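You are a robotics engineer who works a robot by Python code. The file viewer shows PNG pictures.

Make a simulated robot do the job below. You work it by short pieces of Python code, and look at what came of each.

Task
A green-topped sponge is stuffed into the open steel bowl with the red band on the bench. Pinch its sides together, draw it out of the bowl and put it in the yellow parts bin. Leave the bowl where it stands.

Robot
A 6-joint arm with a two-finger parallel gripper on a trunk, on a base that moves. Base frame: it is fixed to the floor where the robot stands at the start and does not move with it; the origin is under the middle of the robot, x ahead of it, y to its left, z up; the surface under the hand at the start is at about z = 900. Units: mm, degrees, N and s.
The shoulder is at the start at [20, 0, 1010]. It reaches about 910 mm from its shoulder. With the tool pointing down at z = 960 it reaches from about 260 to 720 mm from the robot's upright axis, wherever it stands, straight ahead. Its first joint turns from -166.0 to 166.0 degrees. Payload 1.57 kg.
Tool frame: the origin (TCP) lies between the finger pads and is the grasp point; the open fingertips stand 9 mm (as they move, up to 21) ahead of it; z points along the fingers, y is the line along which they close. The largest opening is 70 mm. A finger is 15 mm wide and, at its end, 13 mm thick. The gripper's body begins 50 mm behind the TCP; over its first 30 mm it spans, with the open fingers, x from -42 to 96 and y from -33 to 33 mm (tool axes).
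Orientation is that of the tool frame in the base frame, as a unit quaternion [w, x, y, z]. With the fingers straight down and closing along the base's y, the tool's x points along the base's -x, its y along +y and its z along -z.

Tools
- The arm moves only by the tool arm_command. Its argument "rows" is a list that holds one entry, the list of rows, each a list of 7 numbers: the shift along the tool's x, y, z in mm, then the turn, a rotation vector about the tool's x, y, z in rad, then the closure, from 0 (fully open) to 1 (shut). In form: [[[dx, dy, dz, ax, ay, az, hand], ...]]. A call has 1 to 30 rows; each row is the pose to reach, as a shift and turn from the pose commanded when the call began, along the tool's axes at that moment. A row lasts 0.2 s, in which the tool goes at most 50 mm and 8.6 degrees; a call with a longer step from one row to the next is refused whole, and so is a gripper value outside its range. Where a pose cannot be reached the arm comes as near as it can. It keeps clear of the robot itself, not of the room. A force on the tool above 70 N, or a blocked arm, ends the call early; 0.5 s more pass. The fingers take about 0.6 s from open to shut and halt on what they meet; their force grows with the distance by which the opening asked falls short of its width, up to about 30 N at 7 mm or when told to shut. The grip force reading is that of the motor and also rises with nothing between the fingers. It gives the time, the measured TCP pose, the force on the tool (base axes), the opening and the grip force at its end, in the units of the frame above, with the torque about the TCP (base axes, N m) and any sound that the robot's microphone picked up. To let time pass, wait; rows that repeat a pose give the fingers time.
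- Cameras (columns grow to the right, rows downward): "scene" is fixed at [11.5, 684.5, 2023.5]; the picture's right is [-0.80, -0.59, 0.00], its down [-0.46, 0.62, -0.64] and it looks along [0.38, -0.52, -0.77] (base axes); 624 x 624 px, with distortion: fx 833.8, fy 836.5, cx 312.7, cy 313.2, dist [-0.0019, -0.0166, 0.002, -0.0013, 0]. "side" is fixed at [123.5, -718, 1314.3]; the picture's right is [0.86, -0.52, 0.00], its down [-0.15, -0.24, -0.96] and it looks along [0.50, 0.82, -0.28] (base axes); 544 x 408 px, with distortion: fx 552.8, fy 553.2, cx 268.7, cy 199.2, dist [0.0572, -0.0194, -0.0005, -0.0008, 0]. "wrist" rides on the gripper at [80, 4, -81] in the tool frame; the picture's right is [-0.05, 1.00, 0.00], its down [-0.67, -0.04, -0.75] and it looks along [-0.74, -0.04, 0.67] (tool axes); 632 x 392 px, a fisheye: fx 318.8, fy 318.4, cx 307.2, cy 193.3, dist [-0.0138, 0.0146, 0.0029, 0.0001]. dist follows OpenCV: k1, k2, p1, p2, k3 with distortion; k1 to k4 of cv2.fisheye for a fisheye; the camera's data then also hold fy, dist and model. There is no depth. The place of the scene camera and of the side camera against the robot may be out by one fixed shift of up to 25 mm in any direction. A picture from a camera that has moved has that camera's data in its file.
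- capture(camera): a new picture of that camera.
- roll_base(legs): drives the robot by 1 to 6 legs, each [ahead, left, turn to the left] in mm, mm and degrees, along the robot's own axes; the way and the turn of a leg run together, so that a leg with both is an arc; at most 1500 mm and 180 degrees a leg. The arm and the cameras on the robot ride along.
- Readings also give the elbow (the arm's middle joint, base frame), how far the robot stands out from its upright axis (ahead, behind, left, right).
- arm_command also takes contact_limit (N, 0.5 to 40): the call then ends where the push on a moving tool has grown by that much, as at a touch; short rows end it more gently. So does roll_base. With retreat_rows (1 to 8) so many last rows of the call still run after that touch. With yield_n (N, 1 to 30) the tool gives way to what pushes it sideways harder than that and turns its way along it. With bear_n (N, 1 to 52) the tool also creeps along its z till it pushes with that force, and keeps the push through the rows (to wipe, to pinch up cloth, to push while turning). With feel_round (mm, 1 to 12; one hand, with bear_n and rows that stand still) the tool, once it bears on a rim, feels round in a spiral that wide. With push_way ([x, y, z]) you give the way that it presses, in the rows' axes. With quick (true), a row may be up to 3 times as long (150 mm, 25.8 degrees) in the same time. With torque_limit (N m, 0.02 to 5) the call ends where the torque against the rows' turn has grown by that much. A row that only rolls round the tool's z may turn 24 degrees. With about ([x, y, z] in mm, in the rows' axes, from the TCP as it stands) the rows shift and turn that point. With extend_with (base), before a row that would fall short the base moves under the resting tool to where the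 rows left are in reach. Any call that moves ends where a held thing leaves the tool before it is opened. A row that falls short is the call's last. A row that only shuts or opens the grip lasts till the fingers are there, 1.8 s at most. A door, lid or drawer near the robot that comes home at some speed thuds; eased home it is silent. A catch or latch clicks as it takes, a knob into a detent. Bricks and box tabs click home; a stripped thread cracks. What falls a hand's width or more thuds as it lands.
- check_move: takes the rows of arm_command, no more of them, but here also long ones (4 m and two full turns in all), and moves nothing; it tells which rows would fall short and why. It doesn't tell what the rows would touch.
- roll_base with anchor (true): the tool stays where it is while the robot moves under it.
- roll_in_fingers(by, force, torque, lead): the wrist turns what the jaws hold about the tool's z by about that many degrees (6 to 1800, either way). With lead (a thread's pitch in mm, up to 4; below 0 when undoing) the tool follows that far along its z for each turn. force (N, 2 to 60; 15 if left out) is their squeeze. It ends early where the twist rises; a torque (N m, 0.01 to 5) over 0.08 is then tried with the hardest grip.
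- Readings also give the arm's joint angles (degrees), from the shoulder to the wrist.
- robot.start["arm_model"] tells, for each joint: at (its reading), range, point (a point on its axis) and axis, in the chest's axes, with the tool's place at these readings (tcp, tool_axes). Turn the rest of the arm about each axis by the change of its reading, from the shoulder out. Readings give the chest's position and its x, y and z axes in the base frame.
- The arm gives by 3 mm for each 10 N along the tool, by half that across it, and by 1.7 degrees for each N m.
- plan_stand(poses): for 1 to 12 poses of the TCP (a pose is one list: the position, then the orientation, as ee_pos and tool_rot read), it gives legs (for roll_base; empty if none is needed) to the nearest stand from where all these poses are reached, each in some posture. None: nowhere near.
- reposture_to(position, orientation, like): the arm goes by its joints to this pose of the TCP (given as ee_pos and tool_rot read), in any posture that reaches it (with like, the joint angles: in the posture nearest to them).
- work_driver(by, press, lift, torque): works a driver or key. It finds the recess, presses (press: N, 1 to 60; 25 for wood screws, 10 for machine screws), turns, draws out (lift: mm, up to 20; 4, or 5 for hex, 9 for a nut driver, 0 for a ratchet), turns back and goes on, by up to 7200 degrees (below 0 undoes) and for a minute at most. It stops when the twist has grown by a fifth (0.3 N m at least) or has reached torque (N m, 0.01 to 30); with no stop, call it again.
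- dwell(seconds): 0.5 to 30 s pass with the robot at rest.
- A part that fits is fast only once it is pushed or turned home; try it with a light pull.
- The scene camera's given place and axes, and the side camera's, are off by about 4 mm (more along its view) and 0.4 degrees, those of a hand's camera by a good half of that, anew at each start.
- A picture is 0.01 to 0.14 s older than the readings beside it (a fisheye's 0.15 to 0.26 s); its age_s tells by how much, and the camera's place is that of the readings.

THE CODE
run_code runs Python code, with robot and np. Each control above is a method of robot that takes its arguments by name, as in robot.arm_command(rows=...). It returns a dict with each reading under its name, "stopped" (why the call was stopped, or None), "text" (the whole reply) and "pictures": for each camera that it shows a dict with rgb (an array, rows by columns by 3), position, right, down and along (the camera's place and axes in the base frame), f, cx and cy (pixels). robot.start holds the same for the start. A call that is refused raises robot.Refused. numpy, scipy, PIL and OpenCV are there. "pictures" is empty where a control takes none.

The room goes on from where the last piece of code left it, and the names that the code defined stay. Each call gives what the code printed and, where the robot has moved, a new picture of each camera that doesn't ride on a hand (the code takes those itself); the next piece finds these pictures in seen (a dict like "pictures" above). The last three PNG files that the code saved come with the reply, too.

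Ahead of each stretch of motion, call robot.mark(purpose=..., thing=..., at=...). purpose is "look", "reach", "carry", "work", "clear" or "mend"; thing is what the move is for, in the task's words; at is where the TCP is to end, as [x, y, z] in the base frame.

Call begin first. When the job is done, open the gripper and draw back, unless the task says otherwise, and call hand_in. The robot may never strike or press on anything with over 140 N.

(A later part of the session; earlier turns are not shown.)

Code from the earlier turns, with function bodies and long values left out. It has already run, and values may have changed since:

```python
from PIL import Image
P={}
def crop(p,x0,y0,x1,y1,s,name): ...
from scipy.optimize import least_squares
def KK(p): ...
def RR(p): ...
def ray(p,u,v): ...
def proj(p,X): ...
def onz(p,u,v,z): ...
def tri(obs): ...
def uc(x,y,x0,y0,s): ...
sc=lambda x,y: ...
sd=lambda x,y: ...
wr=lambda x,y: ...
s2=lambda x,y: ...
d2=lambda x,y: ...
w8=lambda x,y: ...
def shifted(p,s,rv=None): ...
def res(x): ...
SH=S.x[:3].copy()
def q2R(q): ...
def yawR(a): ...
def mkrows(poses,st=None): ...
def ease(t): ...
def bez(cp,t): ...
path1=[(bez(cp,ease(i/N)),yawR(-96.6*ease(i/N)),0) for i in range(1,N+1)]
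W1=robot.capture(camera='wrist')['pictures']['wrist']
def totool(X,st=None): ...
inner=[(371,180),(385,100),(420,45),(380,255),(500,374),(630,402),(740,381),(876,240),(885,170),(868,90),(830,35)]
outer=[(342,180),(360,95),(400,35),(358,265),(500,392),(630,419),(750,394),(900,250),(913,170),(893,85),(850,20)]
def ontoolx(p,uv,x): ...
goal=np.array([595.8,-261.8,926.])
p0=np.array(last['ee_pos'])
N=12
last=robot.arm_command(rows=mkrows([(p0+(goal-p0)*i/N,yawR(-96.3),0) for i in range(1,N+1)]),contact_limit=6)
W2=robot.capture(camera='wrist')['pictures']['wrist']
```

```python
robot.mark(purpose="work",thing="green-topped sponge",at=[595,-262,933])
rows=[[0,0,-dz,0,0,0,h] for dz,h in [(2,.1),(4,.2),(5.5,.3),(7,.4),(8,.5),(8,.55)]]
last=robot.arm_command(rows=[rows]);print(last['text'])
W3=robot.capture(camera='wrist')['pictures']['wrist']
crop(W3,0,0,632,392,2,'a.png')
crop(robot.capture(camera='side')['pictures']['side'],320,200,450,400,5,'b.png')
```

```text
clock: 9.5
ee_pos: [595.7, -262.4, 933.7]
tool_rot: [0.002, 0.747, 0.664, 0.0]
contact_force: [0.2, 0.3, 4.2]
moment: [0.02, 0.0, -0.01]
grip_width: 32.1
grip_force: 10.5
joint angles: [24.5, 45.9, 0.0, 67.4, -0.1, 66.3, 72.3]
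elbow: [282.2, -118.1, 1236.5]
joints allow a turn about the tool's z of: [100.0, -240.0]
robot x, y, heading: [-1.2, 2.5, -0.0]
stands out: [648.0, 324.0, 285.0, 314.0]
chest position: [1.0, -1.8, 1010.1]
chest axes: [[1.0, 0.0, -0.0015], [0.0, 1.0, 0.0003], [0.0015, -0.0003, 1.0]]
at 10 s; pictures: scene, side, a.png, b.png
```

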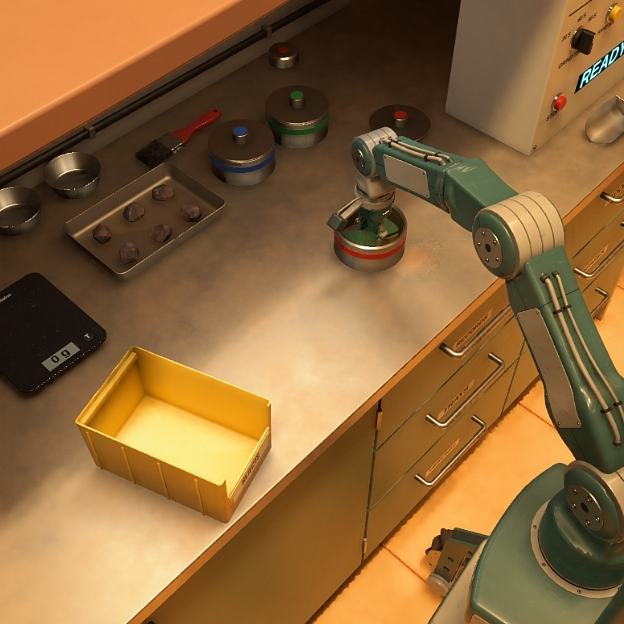

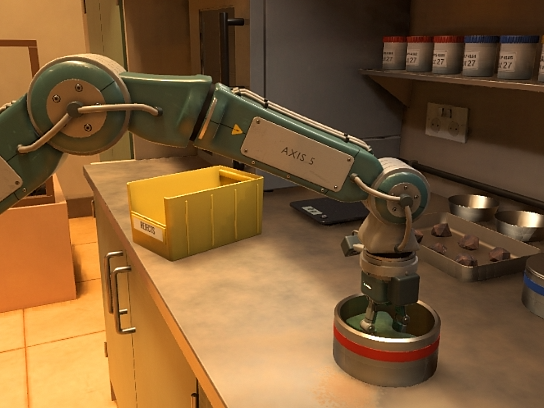

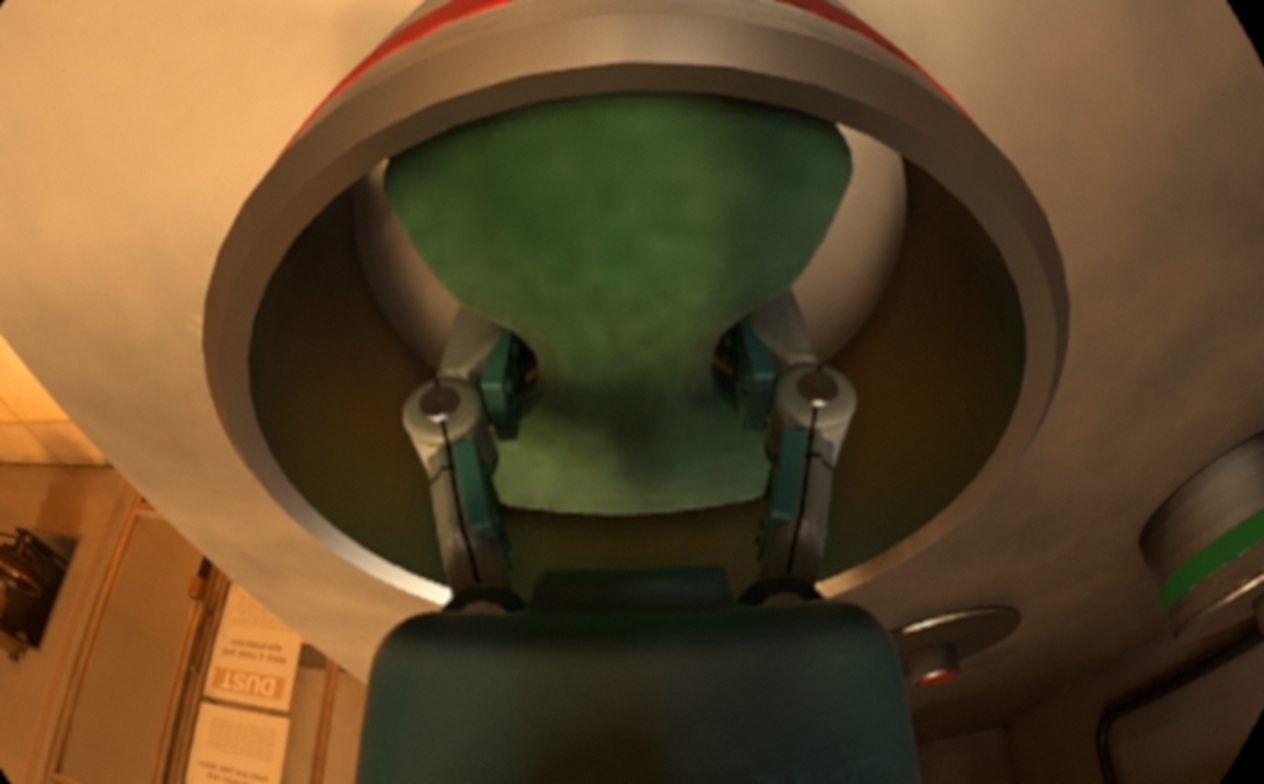

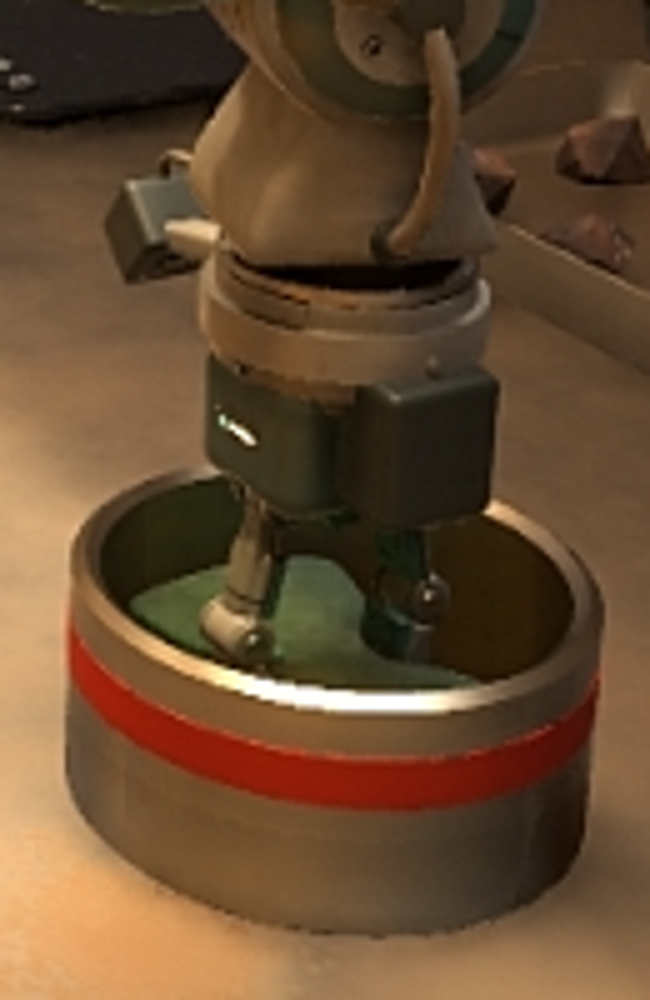

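```python
robot.mark(purpose="work",thing="green-topped sponge",at=[596,-262,958])
H=.55
rows=[[0,0,-dz,0,0,0,H] for dz in [2,5,9,14,19,24]]
last=robot.arm_command(rows=[rows]);print(last['text'])
W4=robot.capture(camera='wrist')['pictures']['wrist']
crop(W4,0,0,632,392,2,'a.png')
crop(robot.capture(camera='side')['pictures']['side'],320,200,450,400,5,'b.png')
```

```text
clock: 11.2
ee_pos: [596.1, -262.0, 957.8]
tool_rot: [0.002, 0.747, 0.664, 0.0]
contact_force: [-0.2, -0.1, -0.2]
moment: [0.01, 0.0, 0.03]
grip_width: 55.6
grip_force: 1.3
joint angles: [24.5, 44.8, 0.0, 65.8, -0.1, 69.2, 72.3]
elbow: [276.3, -114.4, 1242.6]
joints allow a turn about the tool's z of: [100.0, -240.0]
robot x, y, heading: [-1.2, 2.5, -0.0]
stands out: [647.0, 324.0, 285.0, 313.0]
chest position: [1.1, -1.8, 1010.1]
chest axes: [[1.0, 0.0, -0.0016], [0.0, 1.0, 0.0003], [0.0016, -0.0003, 1.0]]
at 12 s; pictures: scene, side, a.png, b.png
```

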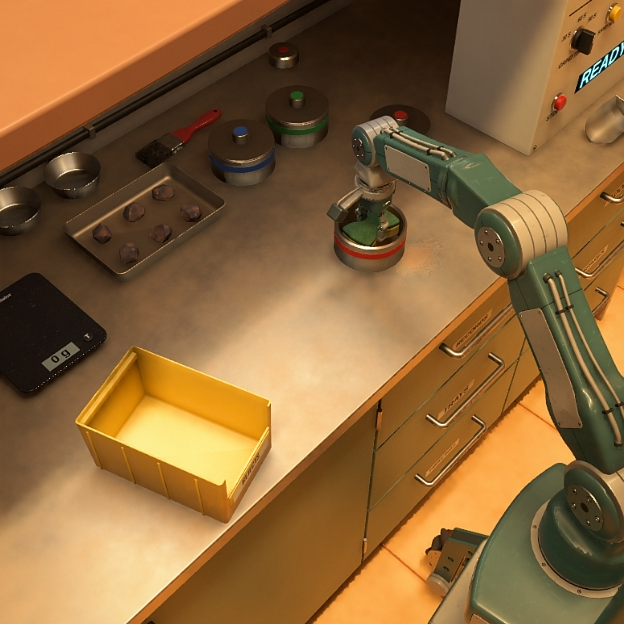

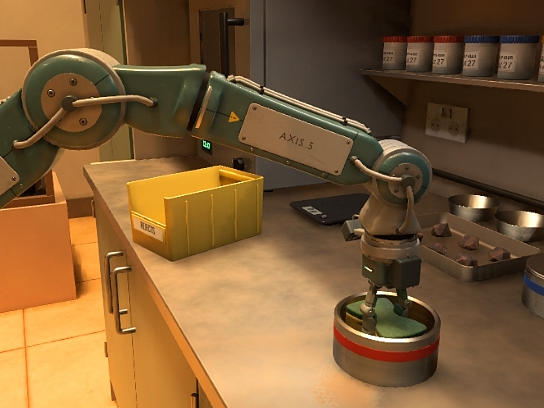

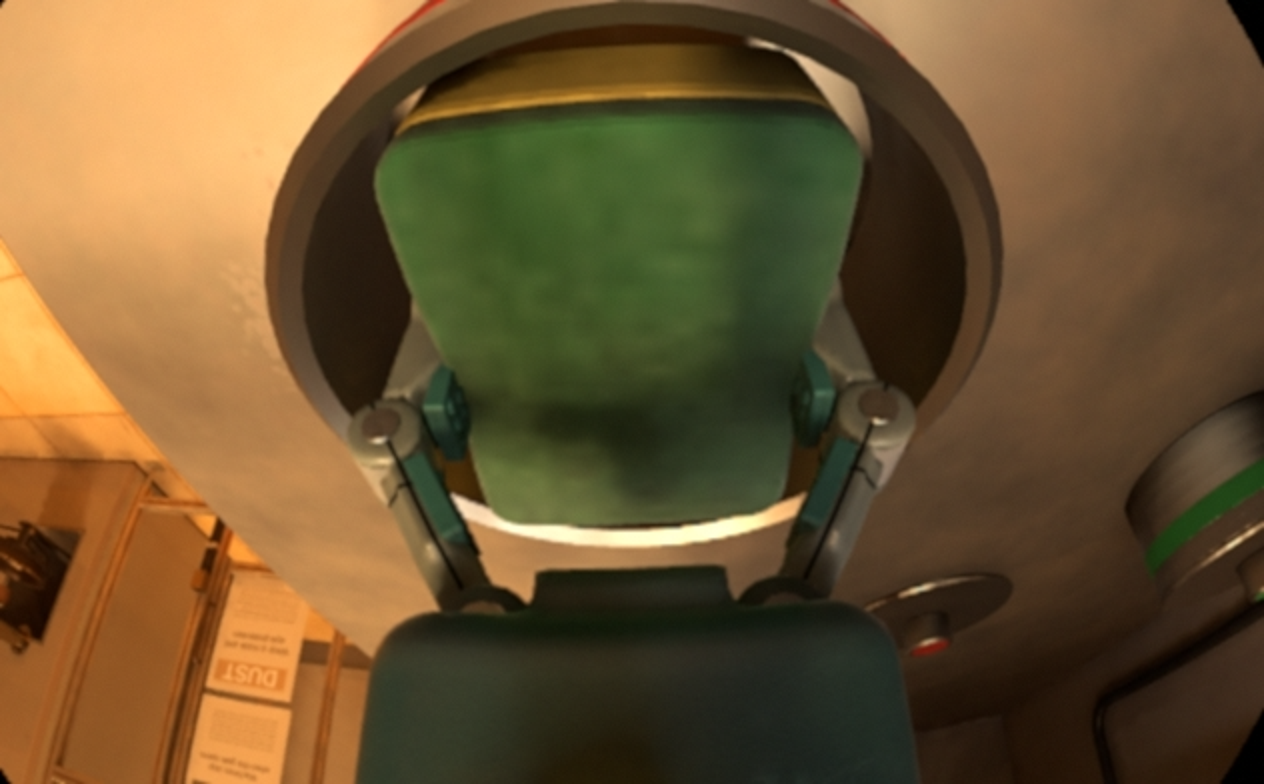

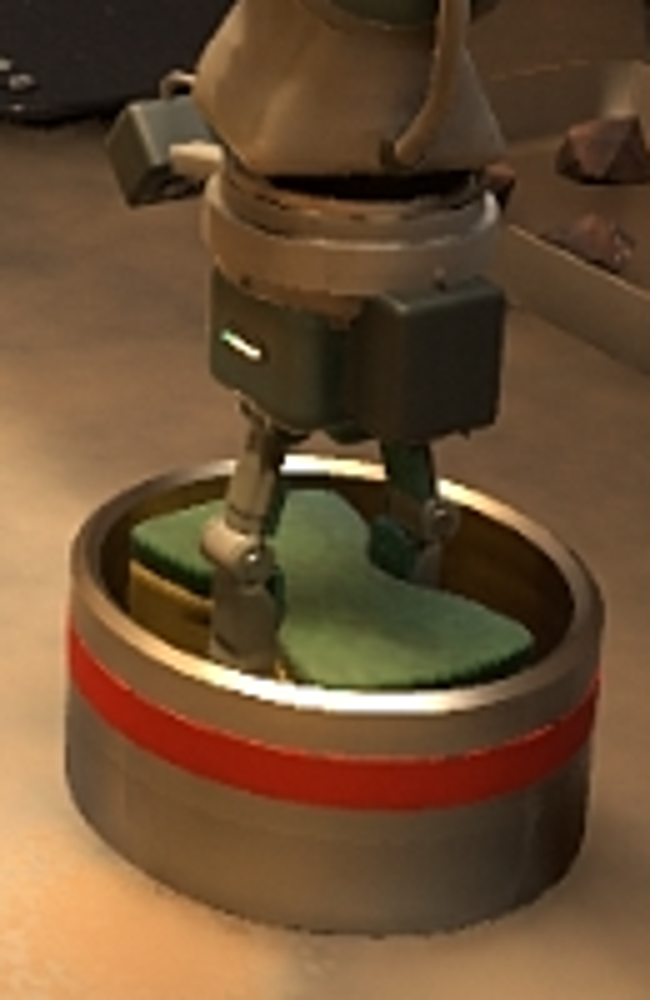

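```python
for i in range(4):
    r=robot.capture(camera='wrist')
    print({k:r.get(k) for k in ['clock','grip_width','grip_force','contact_force','ee_pos']}, r['text'][:200])
crop(r['pictures']['wrist'],0,0,632,392,2,'a.png')
```

```text
{'clock': None, 'grip_width': None, 'grip_force': None, 'contact_force': None, 'ee_pos': None} taken
{'clock': None, 'grip_width': None, 'grip_force': None, 'contact_force': None, 'ee_pos': None} taken
{'clock': None, 'grip_width': None, 'grip_force': None, 'contact_force': None, 'ee_pos': None} taken
{'clock': None, 'grip_width': None, 'grip_force': None, 'contact_force': None, 'ee_pos': None} taken
at 12 s; pictures: a.png
```

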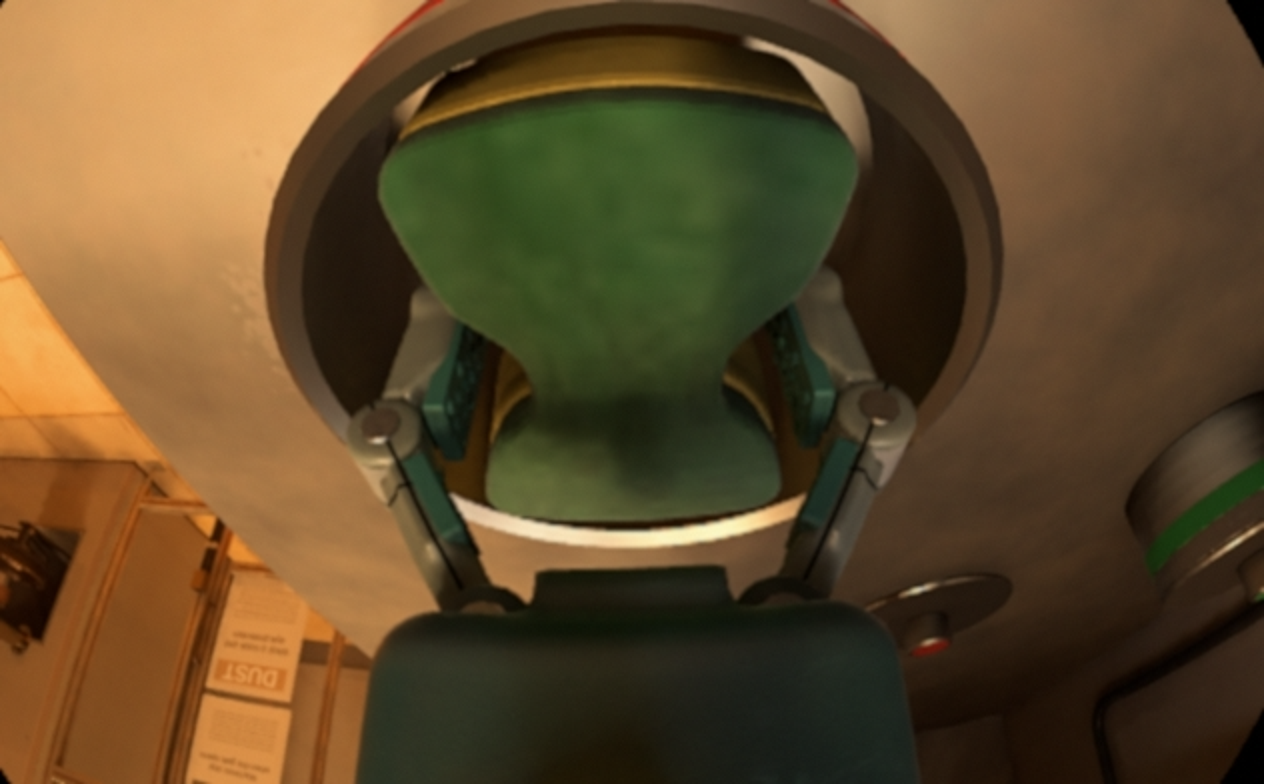

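```python
robot.mark(purpose="work",thing="green-topped sponge",at=[596,-262,958])
last=robot.arm_command(rows=[[[0,0,0,0,0,0,1]]]);print(last['text'])
W5=robot.capture(camera='wrist')['pictures']['wrist']
crop(W5,0,0,632,392,2,'a.png')
crop(robot.capture(camera='side')['pictures']['side'],320,200,450,400,5,'b.png')
```

```text
clock: 12.9
ee_pos: [596.0, -262.3, 957.8]
tool_rot: [-0.001, 0.748, 0.664, -0.001]
contact_force: [-0.2, 0.5, 0.4]
mean force: [0.17, -0.08, 0.03]
moment: [-0.04, 0.01, -0.02]
grip_width: 18.5
grip_force: 28.2
joint angles: [24.5, 44.9, 0.0, 65.5, -0.1, 69.5, 72.3]
elbow: [276.3, -114.4, 1242.6]
joints allow a turn about the tool's z of: [100.0, -240.0]
robot x, y, heading: [-1.2, 2.5, -0.0]
stands out: [648.0, 324.0, 285.0, 314.0]
chest position: [1.1, -1.9, 1010.1]
chest axes: [[1.0, 0.0, -0.0016], [0.0, 1.0, 0.0004], [0.0016, -0.0004, 1.0]]
at 13 s; pictures: scene, side, a.png, b.png
```

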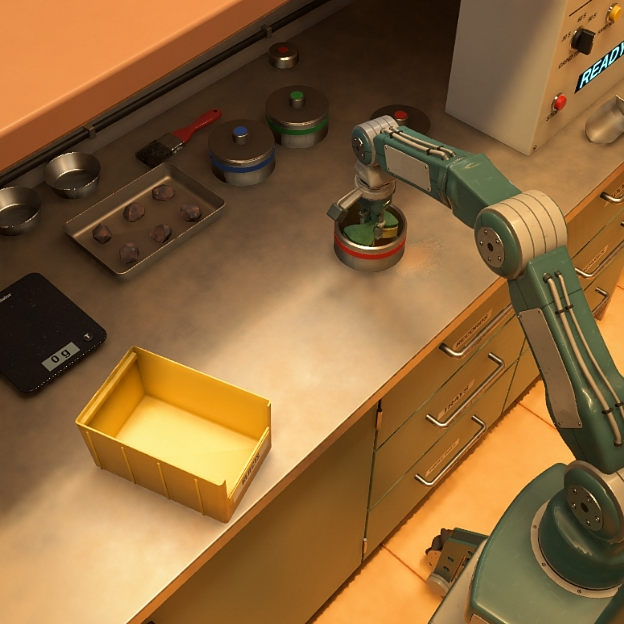

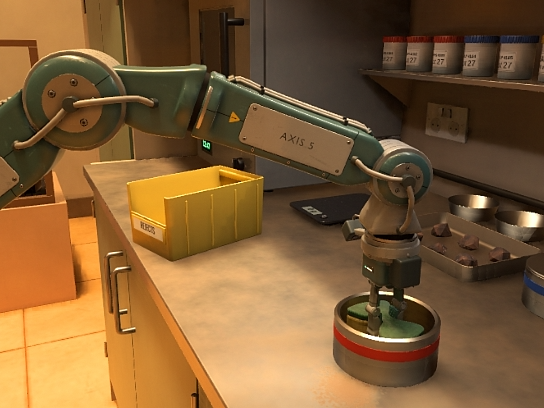

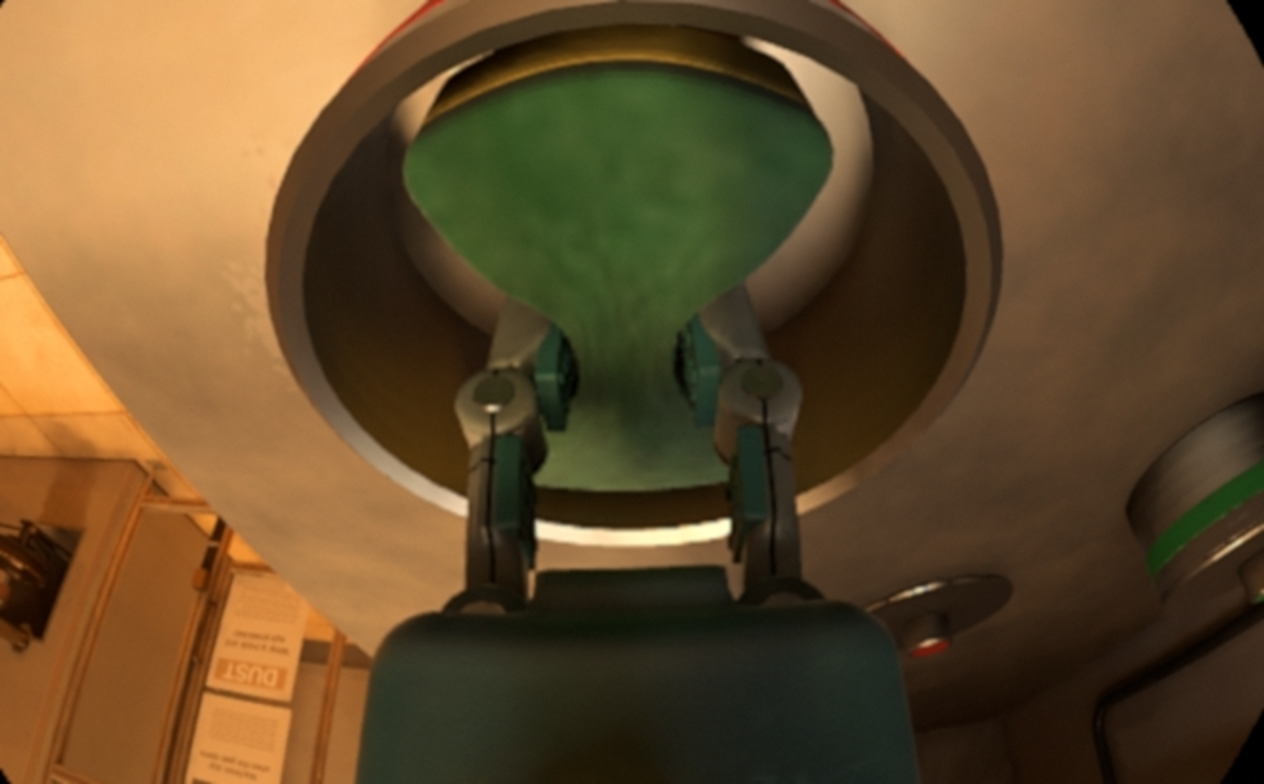

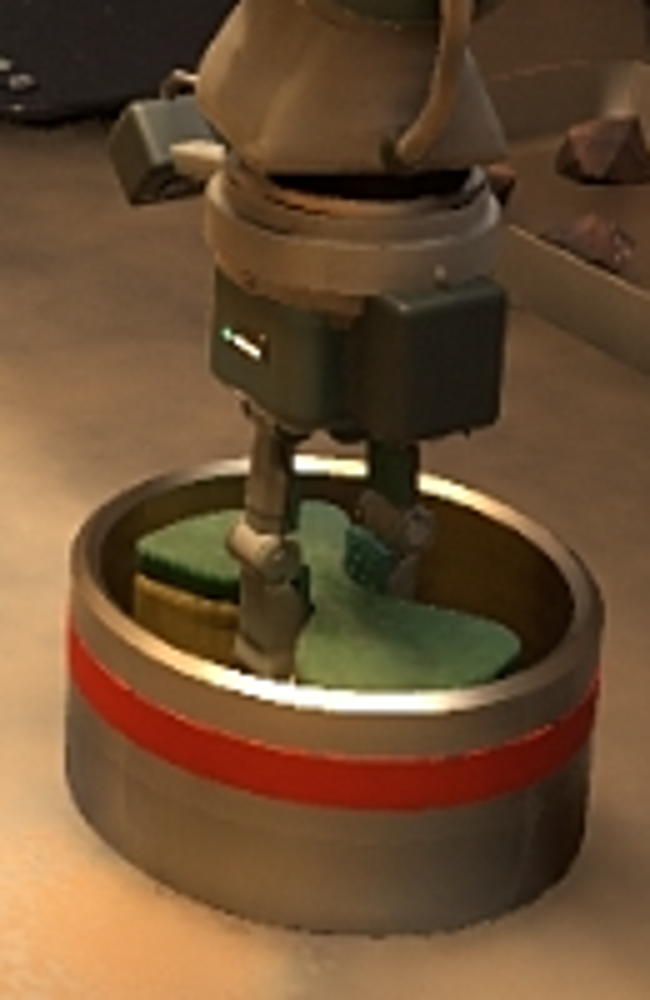

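```python
p0=np.array(last['ee_pos'])
a=p0+[0,0,45]
end=np.array([580,269,1070.])
dense=[p0+(a-p0)*t for t in np.linspace(0,1,30)[:-1]]+[bez([a,a+[0,0,110],[588,0,1110],[580,269,1150],end],t) for t in np.linspace(0,1,300)]
dense=np.array(dense);sl=np.r_[0,np.cumsum(np.linalg.norm(np.diff(dense,axis=0),axis=1))]
N=27;path2=[]
for i in range(1,N+1):
    s=ease(i/N)*sl[-1];p=np.array([np.interp(s,sl,dense[:,k]) for k in range(3)])
    u=np.clip((i-5)/(N-6),0,1);u=.6*ease(u)+.4*u
    path2.append((p,yawR(-96.7+(11.7+96.7)*u),1))
print(np.array([p for p,_,_ in path2]))
rows=mkrows(path2)
ck=robot.check_move(rows=rows)['text'];print(ck)
if 'every row is in reach' in ck:
    robot.mark(purpose="carry",thing="green-topped sponge",at=list(end))
    last=robot.arm_command(rows=rows);print(last['text'])
    W6=robot.capture(camera='wrist')['pictures']['wrist']
    crop(W6,0,0,632,392,2,'a.png')
```

```text
[[ 596.  -262.3  960.4]
 [ 596.  -262.3  967.8]
 [ 596.  -262.3  979.6]
 [ 596.  -262.3  995.6]
 [ 596.  -261.  1015.1]
 [ 595.7 -251.5 1035.8]
 [ 595.1 -232.9 1053.7]
 [ 594.4 -208.4 1067.8]
 [ 593.5 -180.  1079. ]
 [ 592.6 -149.1 1087.9]
 [ 591.6 -116.3 1095.3]
 [ 590.5  -82.3 1101.3]
 [ 589.5  -47.5 1106.2]
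 [ 588.4  -12.3 1110.1]
 [ 587.4   22.7 1113.2]
 [ 586.3   57.2 1115.3]
 [ 585.3   90.7 1116.6]
 [ 584.4  123.  1116.9]
 [ 583.5  153.5 1116.2]
 [ 582.6  181.7 1114.3]
 [ 581.8  207.4 1111. ]
 [ 581.2  229.7 1106. ]
 [ 580.6  248.  1098.9]
 [ 580.2  260.9 1089.7]
 [ 580.1  267.3 1079.8]
 [ 580.   268.9 1072.6]
 [ 580.   269.  1070. ]]
every row is in reach
clock: 19.4
ee_pos: [576.9, 268.5, 1068.7]
tool_rot: [0.002, -0.102, 0.995, -0.003]
contact_force: [0.4, -1.1, 0.0]
moment: [0.01, -0.01, -0.01]
grip_width: 18.5
grip_force: 28.1
joint angles: [-25.8, 38.6, 0.0, 58.7, -0.4, 82.4, 14.2]
elbow: [249.8, 110.0, 1267.8]
joints allow a turn about the tool's z of: [150.0, -180.0]
robot x, y, heading: [-1.2, 2.5, -0.0]
stands out: [628.0, 325.0, 322.0, 285.0]
chest position: [1.1, 1.7, 1010.3]
chest axes: [[1.0, 0.0, -0.0015], [0.0, 1.0, -0.0018], [0.0015, 0.0018, 1.0]]
at 19 s; pictures: scene, side, a.png
```

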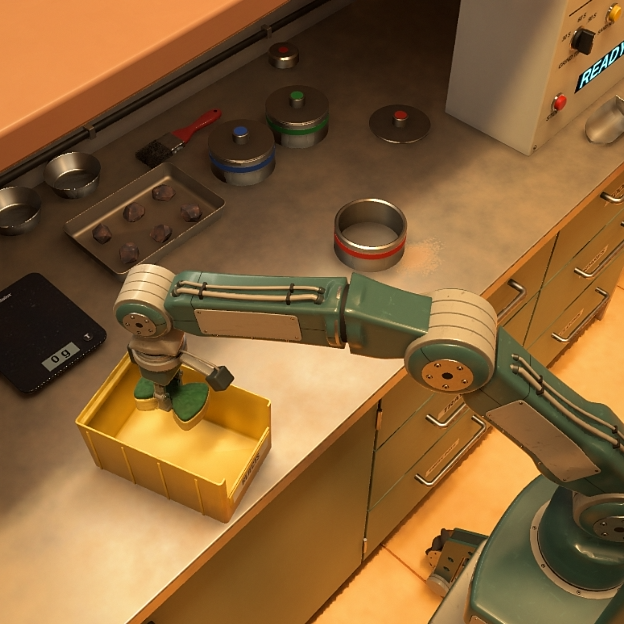

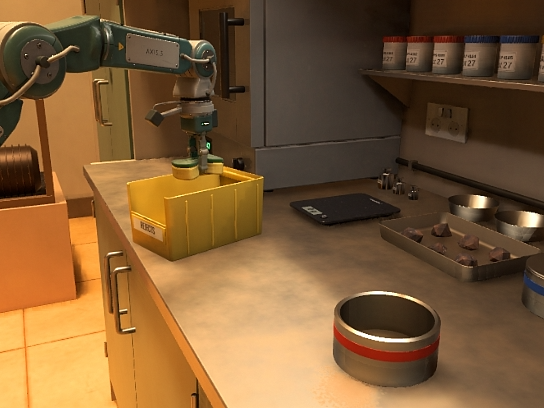

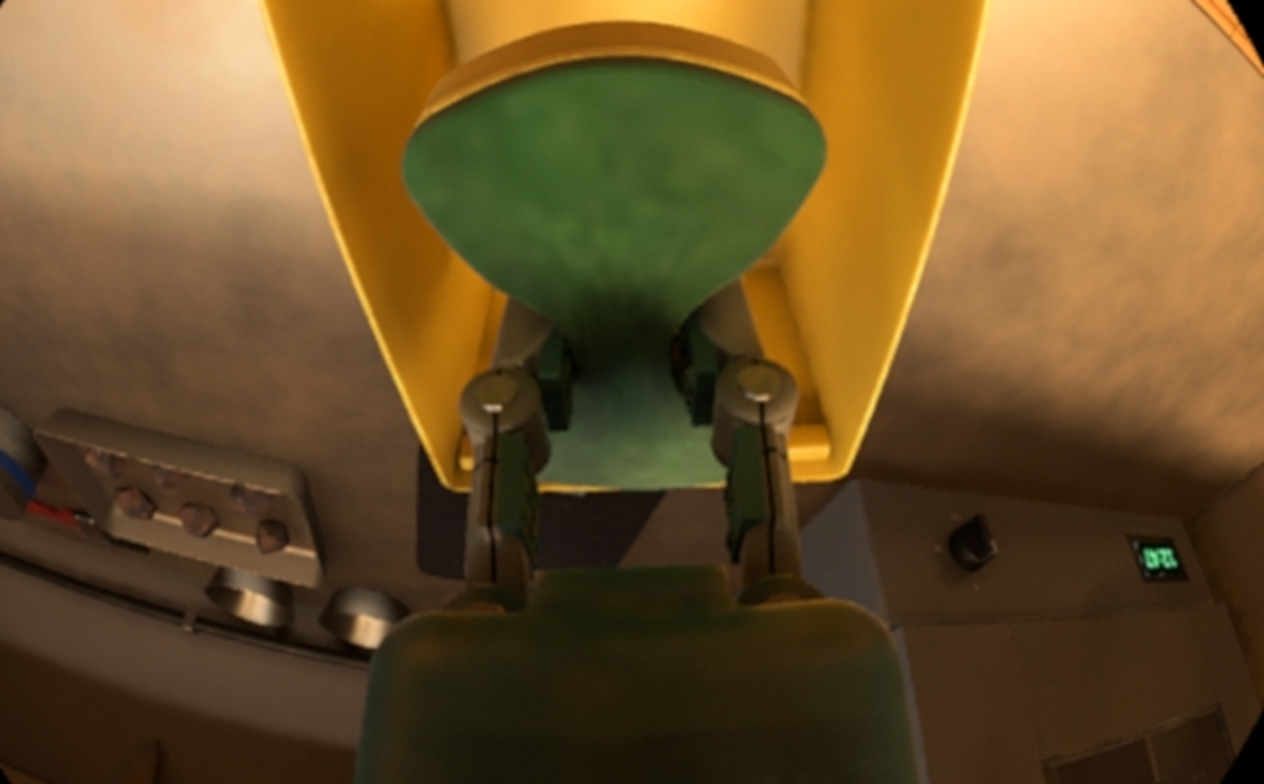

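```python
print([totool(onz(W6,*wr(*a),1025)) for a in [(268,5),(350,270),(445,488),(848,477),(925,265),(987,5)]])
p=robot.capture(camera='side')['pictures']['side']
crop(p,130,90,270,200,8,'a.png')
qs=shifted(p,SH)
Rn=q2R(last['tool_rot'])
for t in [(0,0,0),(45,-28,0),(45,-28,20),(45,-28,30),(45,-28,40),(-45,-28,0),(-45,-28,30),(-45,-28,40),(0,-22,21)]:
    uv=proj(qs,np.array(last['ee_pos'])+Rn.apply(t))[0];print(t,(uv-[130,90]+.5)*8)
```

```text
[array([ 61. , -66.1,  43.9]), array([ -8.8, -67.9,  44.2]), array([-109. ,  -68.2,   44.5]), array([-109.1,   78. ,   43.6]), array([-13.3,  77.7,  43.3]), array([54.8, 76.7, 43. ])]
(0, 0, 0) [536.4 557. ]
(45, -28, 0) [450.7 602.3]
(45, -28, 20) [454.8 684.3]
(45, -28, 30) [456.9 724.9]
(45, -28, 40) [458.9 765.3]
(-45, -28, 0) [748.9 547.5]
(-45, -28, 30) [752.5 663.9]
(-45, -28, 40) [753.7 702.3]
(0, -22, 21) [592.7 653.9]
at 19 s; pictures: a.png
```

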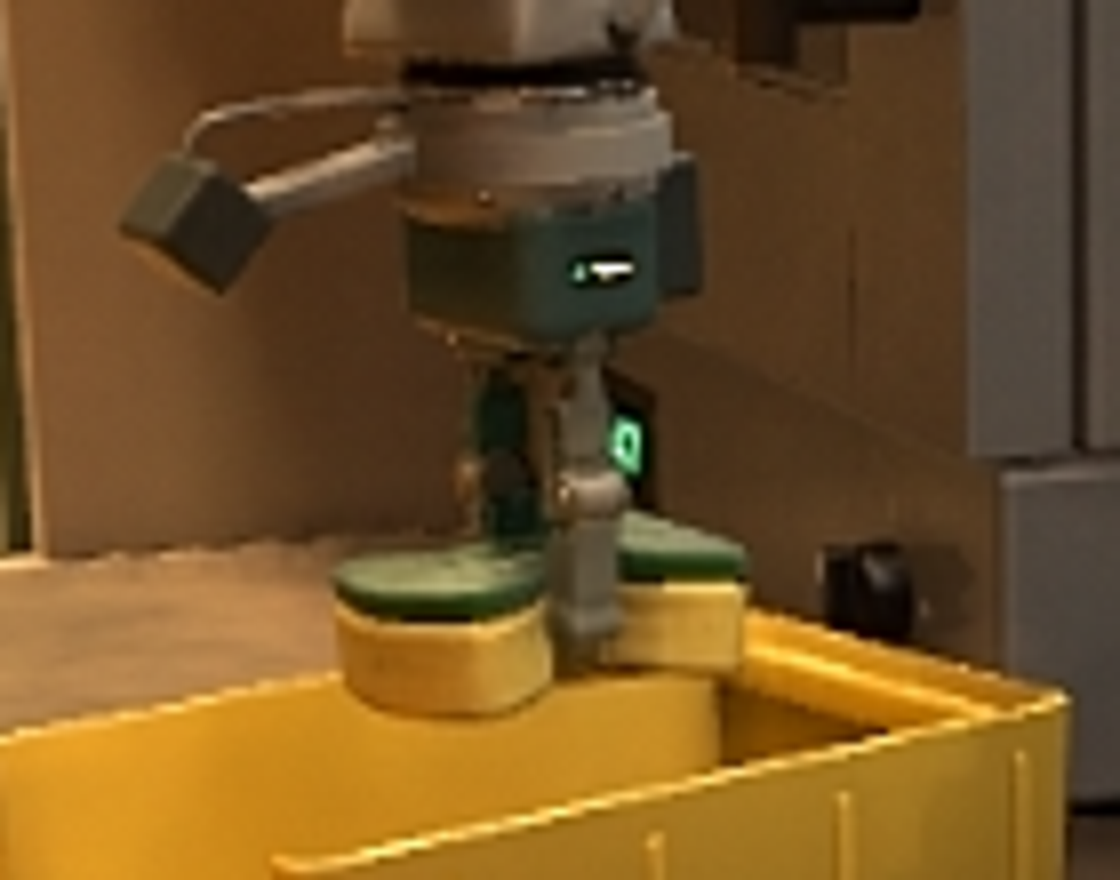

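```python
p0=np.array(last['ee_pos']);goal=np.array([578,269,936.]);N=10
robot.mark(purpose="carry",thing="green-topped sponge",at=list(goal))
last=robot.arm_command(rows=mkrows([(p0+(goal-p0)*ease(i/N),yawR(11.7),1) for i in range(1,N+1)]));print(last['text'])
crop(robot.capture(camera='wrist')['pictures']['wrist'],0,0,632,392,2,'a.png')
crop(robot.capture(camera='scene')['pictures']['scene'],60,310,290,540,4,'b.png')
```

```text
clock: 21.9
ee_pos: [578.3, 269.2, 934.5]
tool_rot: [0.0, -0.101, 0.995, 0.0]
contact_force: [0.1, 0.3, 2.6]
moment: [0.03, 0.0, -0.02]
grip_width: 18.5
grip_force: 28.3
joint angles: [-25.6, 43.6, 0.0, 71.5, 0.1, 64.7, 13.9]
elbow: [269.4, 117.8, 1247.1]
joints allow a turn about the tool's z of: [150.0, -180.0]
robot x, y, heading: [-1.2, 2.5, -0.0]
stands out: [632.0, 325.0, 321.0, 285.0]
chest position: [1.1, 1.7, 1010.3]
chest axes: [[1.0, 0.0, -0.0015], [0.0, 1.0, -0.0018], [0.0015, 0.0018, 1.0]]
at 22 s; pictures: scene, side, a.png, b.png
```

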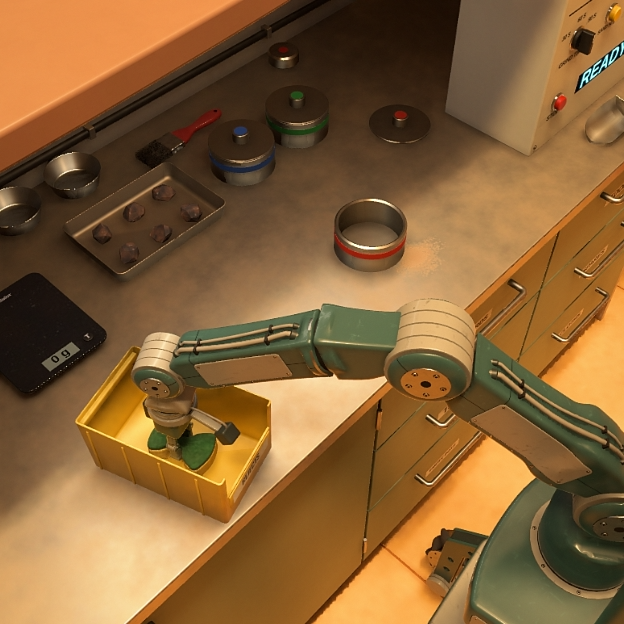

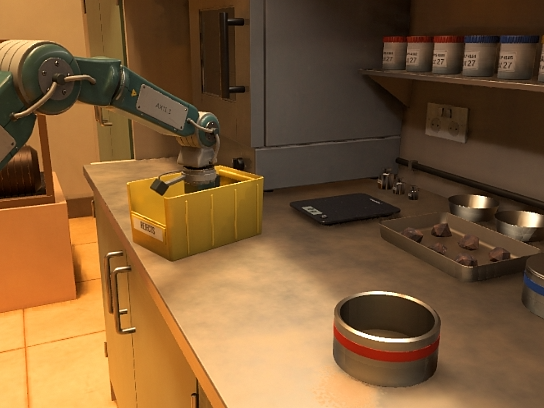

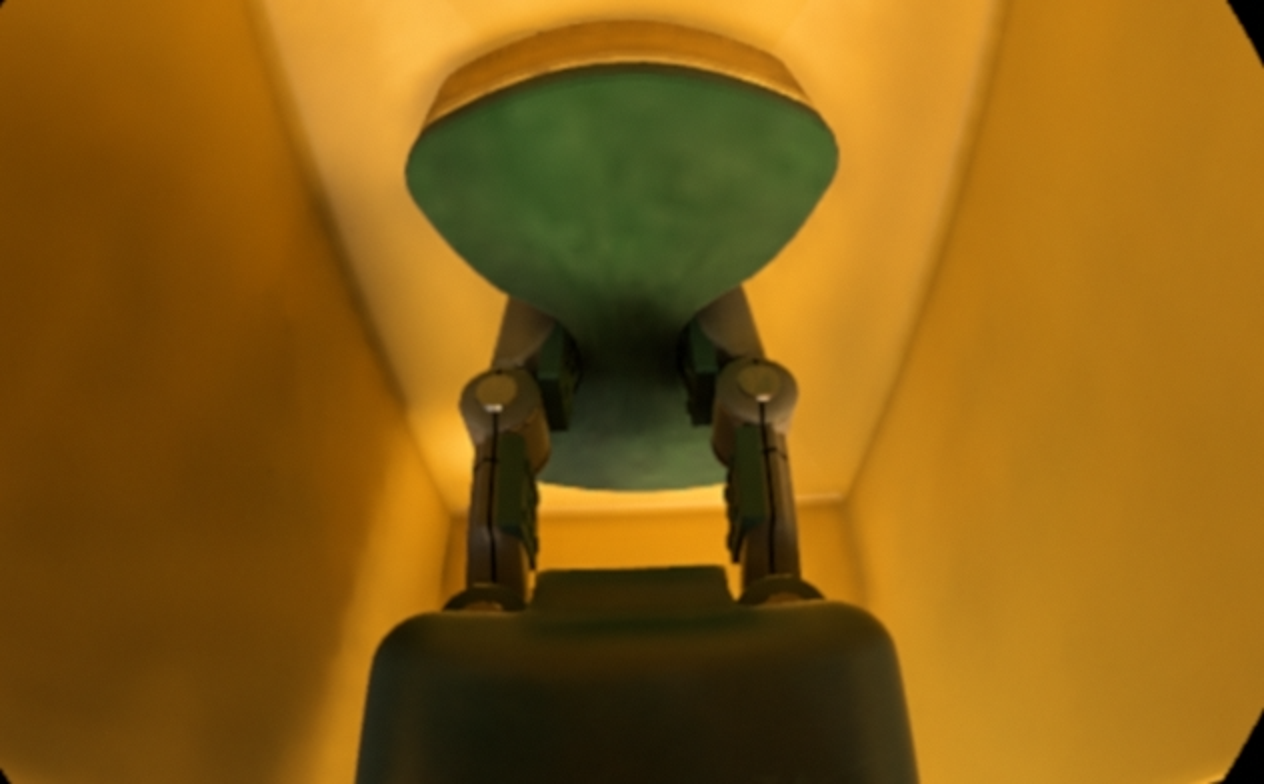

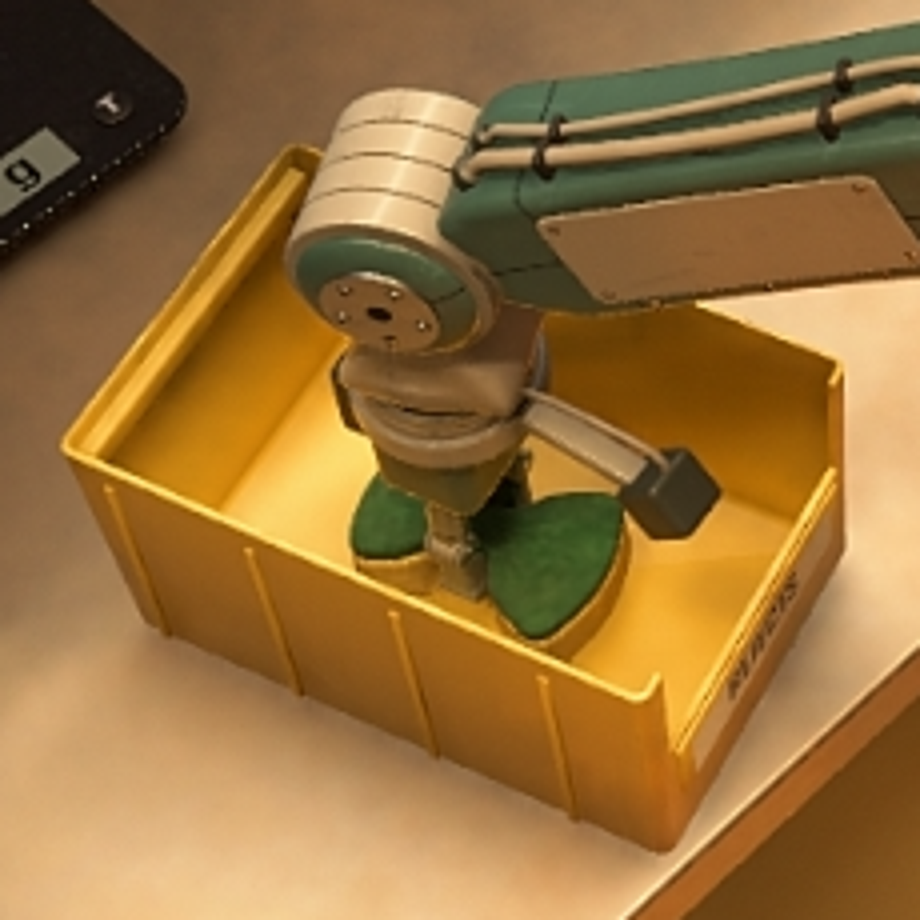

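```python
goal=np.array([560,265,1130.])
robot.mark(purpose="clear",thing="green-topped sponge",at=list(goal))
last=robot.arm_command(rows=[[[0,0,0,0,0,0,0]]]);print(last['grip_width'],last['grip_force'],last['contact_force'])
if last['grip_width']>67:
    p0=np.array(last['ee_pos']);N=10
    last=robot.arm_command(rows=mkrows([(bez([p0,p0+[0,0,70],p0+[0,0,140],goal],ease(i/N)),yawR(11.7),0) for i in range(1,N+1)]));print(last['text'])
crop(robot.capture(camera='wrist')['pictures']['wrist'],0,0,632,392,2,'a.png')
p=robot.capture(camera='scene')['pictures']['scene']
crop(p,60,310,290,540,4,'b.png')
Image.fromarray(np.hstack([P['scene']['rgb'][185:285,320:420],p['rgb'][185:285,320:420]])).resize((1000,500),Image.BICUBIC).save('c.png')
```

```text
70.0 0.1 [0.0, -0.6, 0.1]
clock: 25.1
ee_pos: [559.7, 265.8, 1129.1]
tool_rot: [0.002, -0.106, 0.994, 0.002]
contact_force: [-0.2, 0.8, 0.7]
moment: [-0.01, 0.02, 0.0]
grip_width: 70.0
grip_force: 0.1
joint angles: [-26.1, 35.2, 0.0, 54.6, 0.1, 89.8, 13.9]
elbow: [237.3, 104.1, 1283.1]
joints allow a turn about the tool's z of: [150.0, -180.0]
robot x, y, heading: [-1.2, 2.5, -0.0]
stands out: [611.0, 325.0, 318.0, 285.0]
chest position: [1.0, 1.6, 1010.3]
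chest axes: [[1.0, 0.0, -0.0014], [0.0, 1.0, -0.0017], [0.0014, 0.0017, 1.0]]
at 25 s; pictures: scene, side, a.png, b.png, c.png
```

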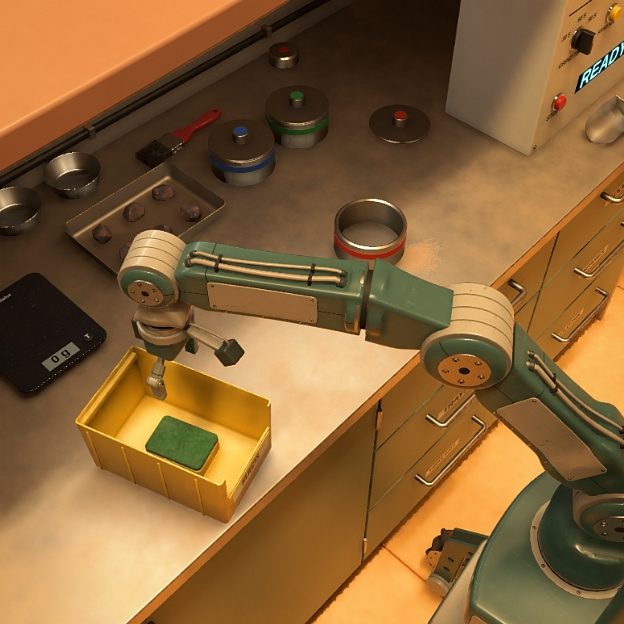

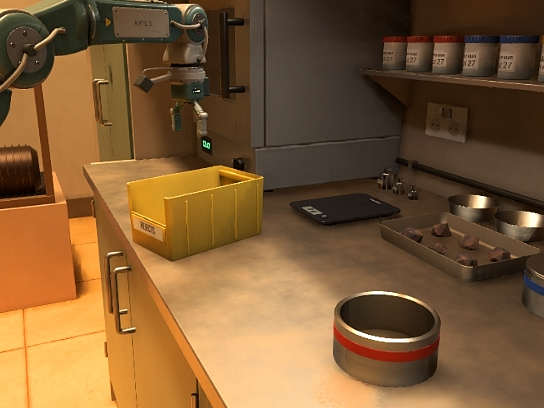

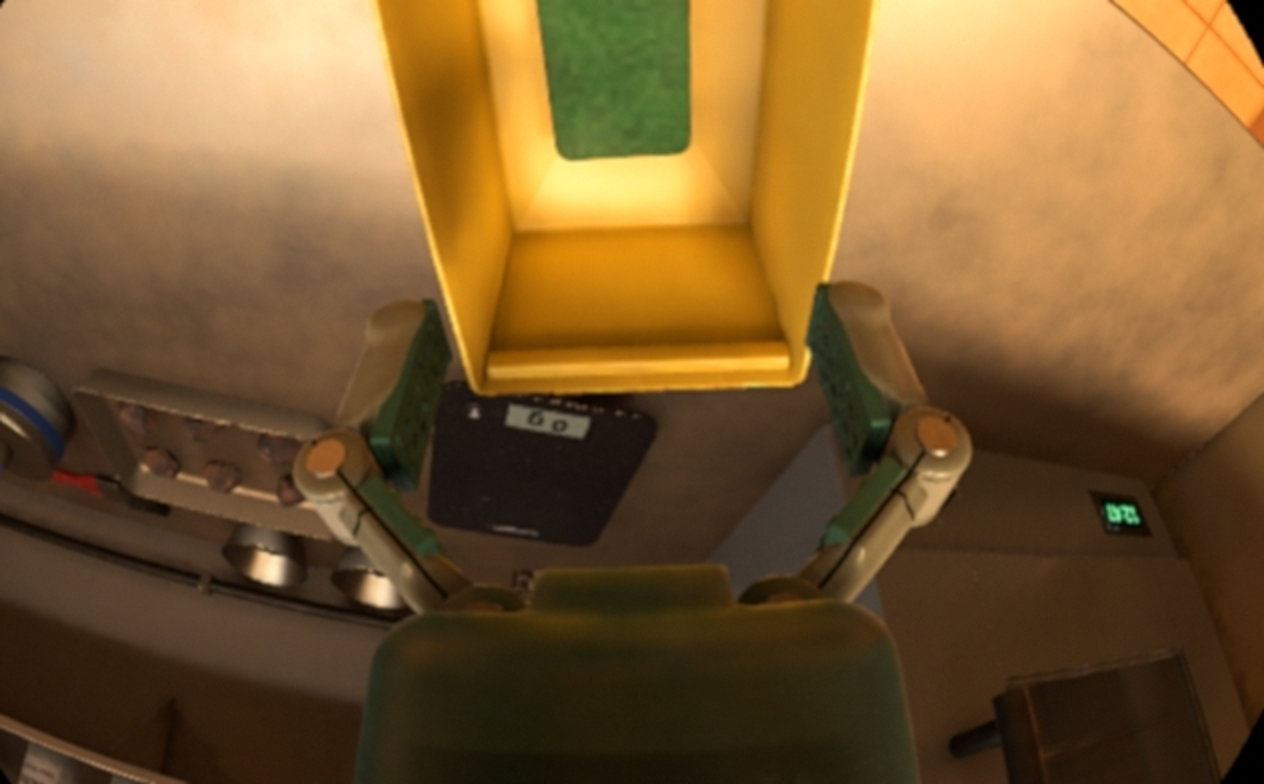

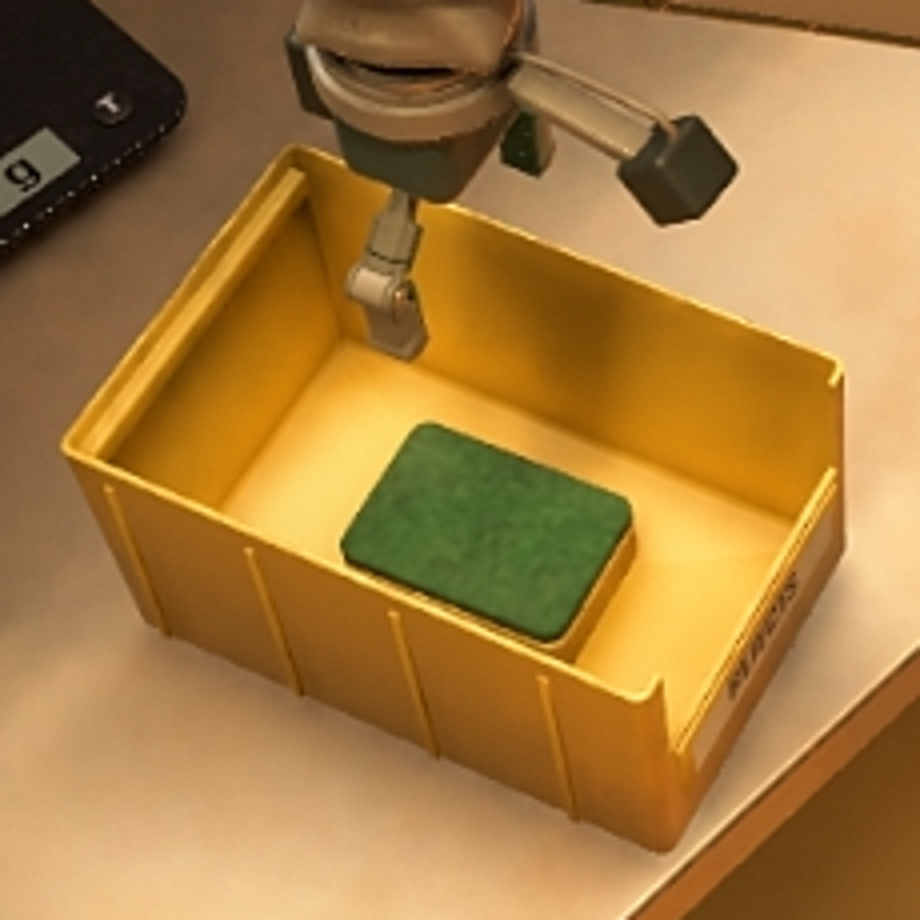

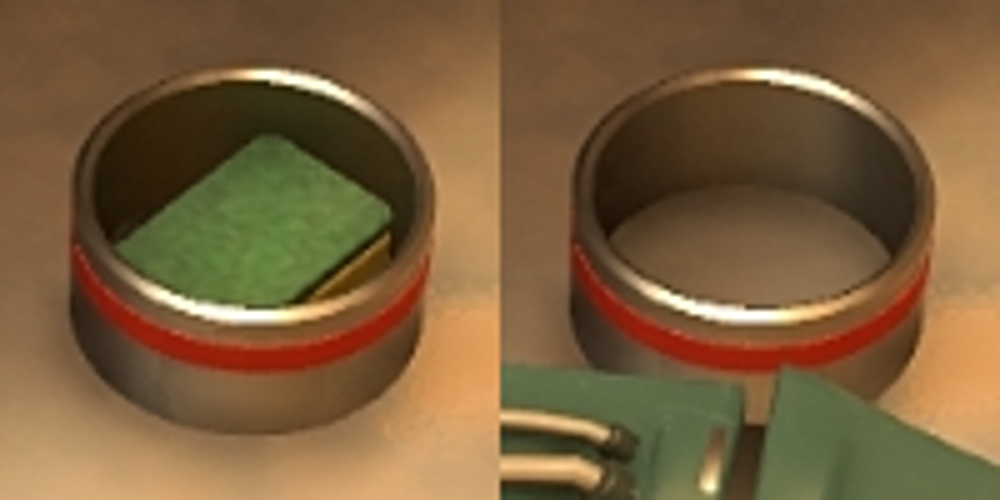

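Request:
hand_in()

```text
Handed in.
```

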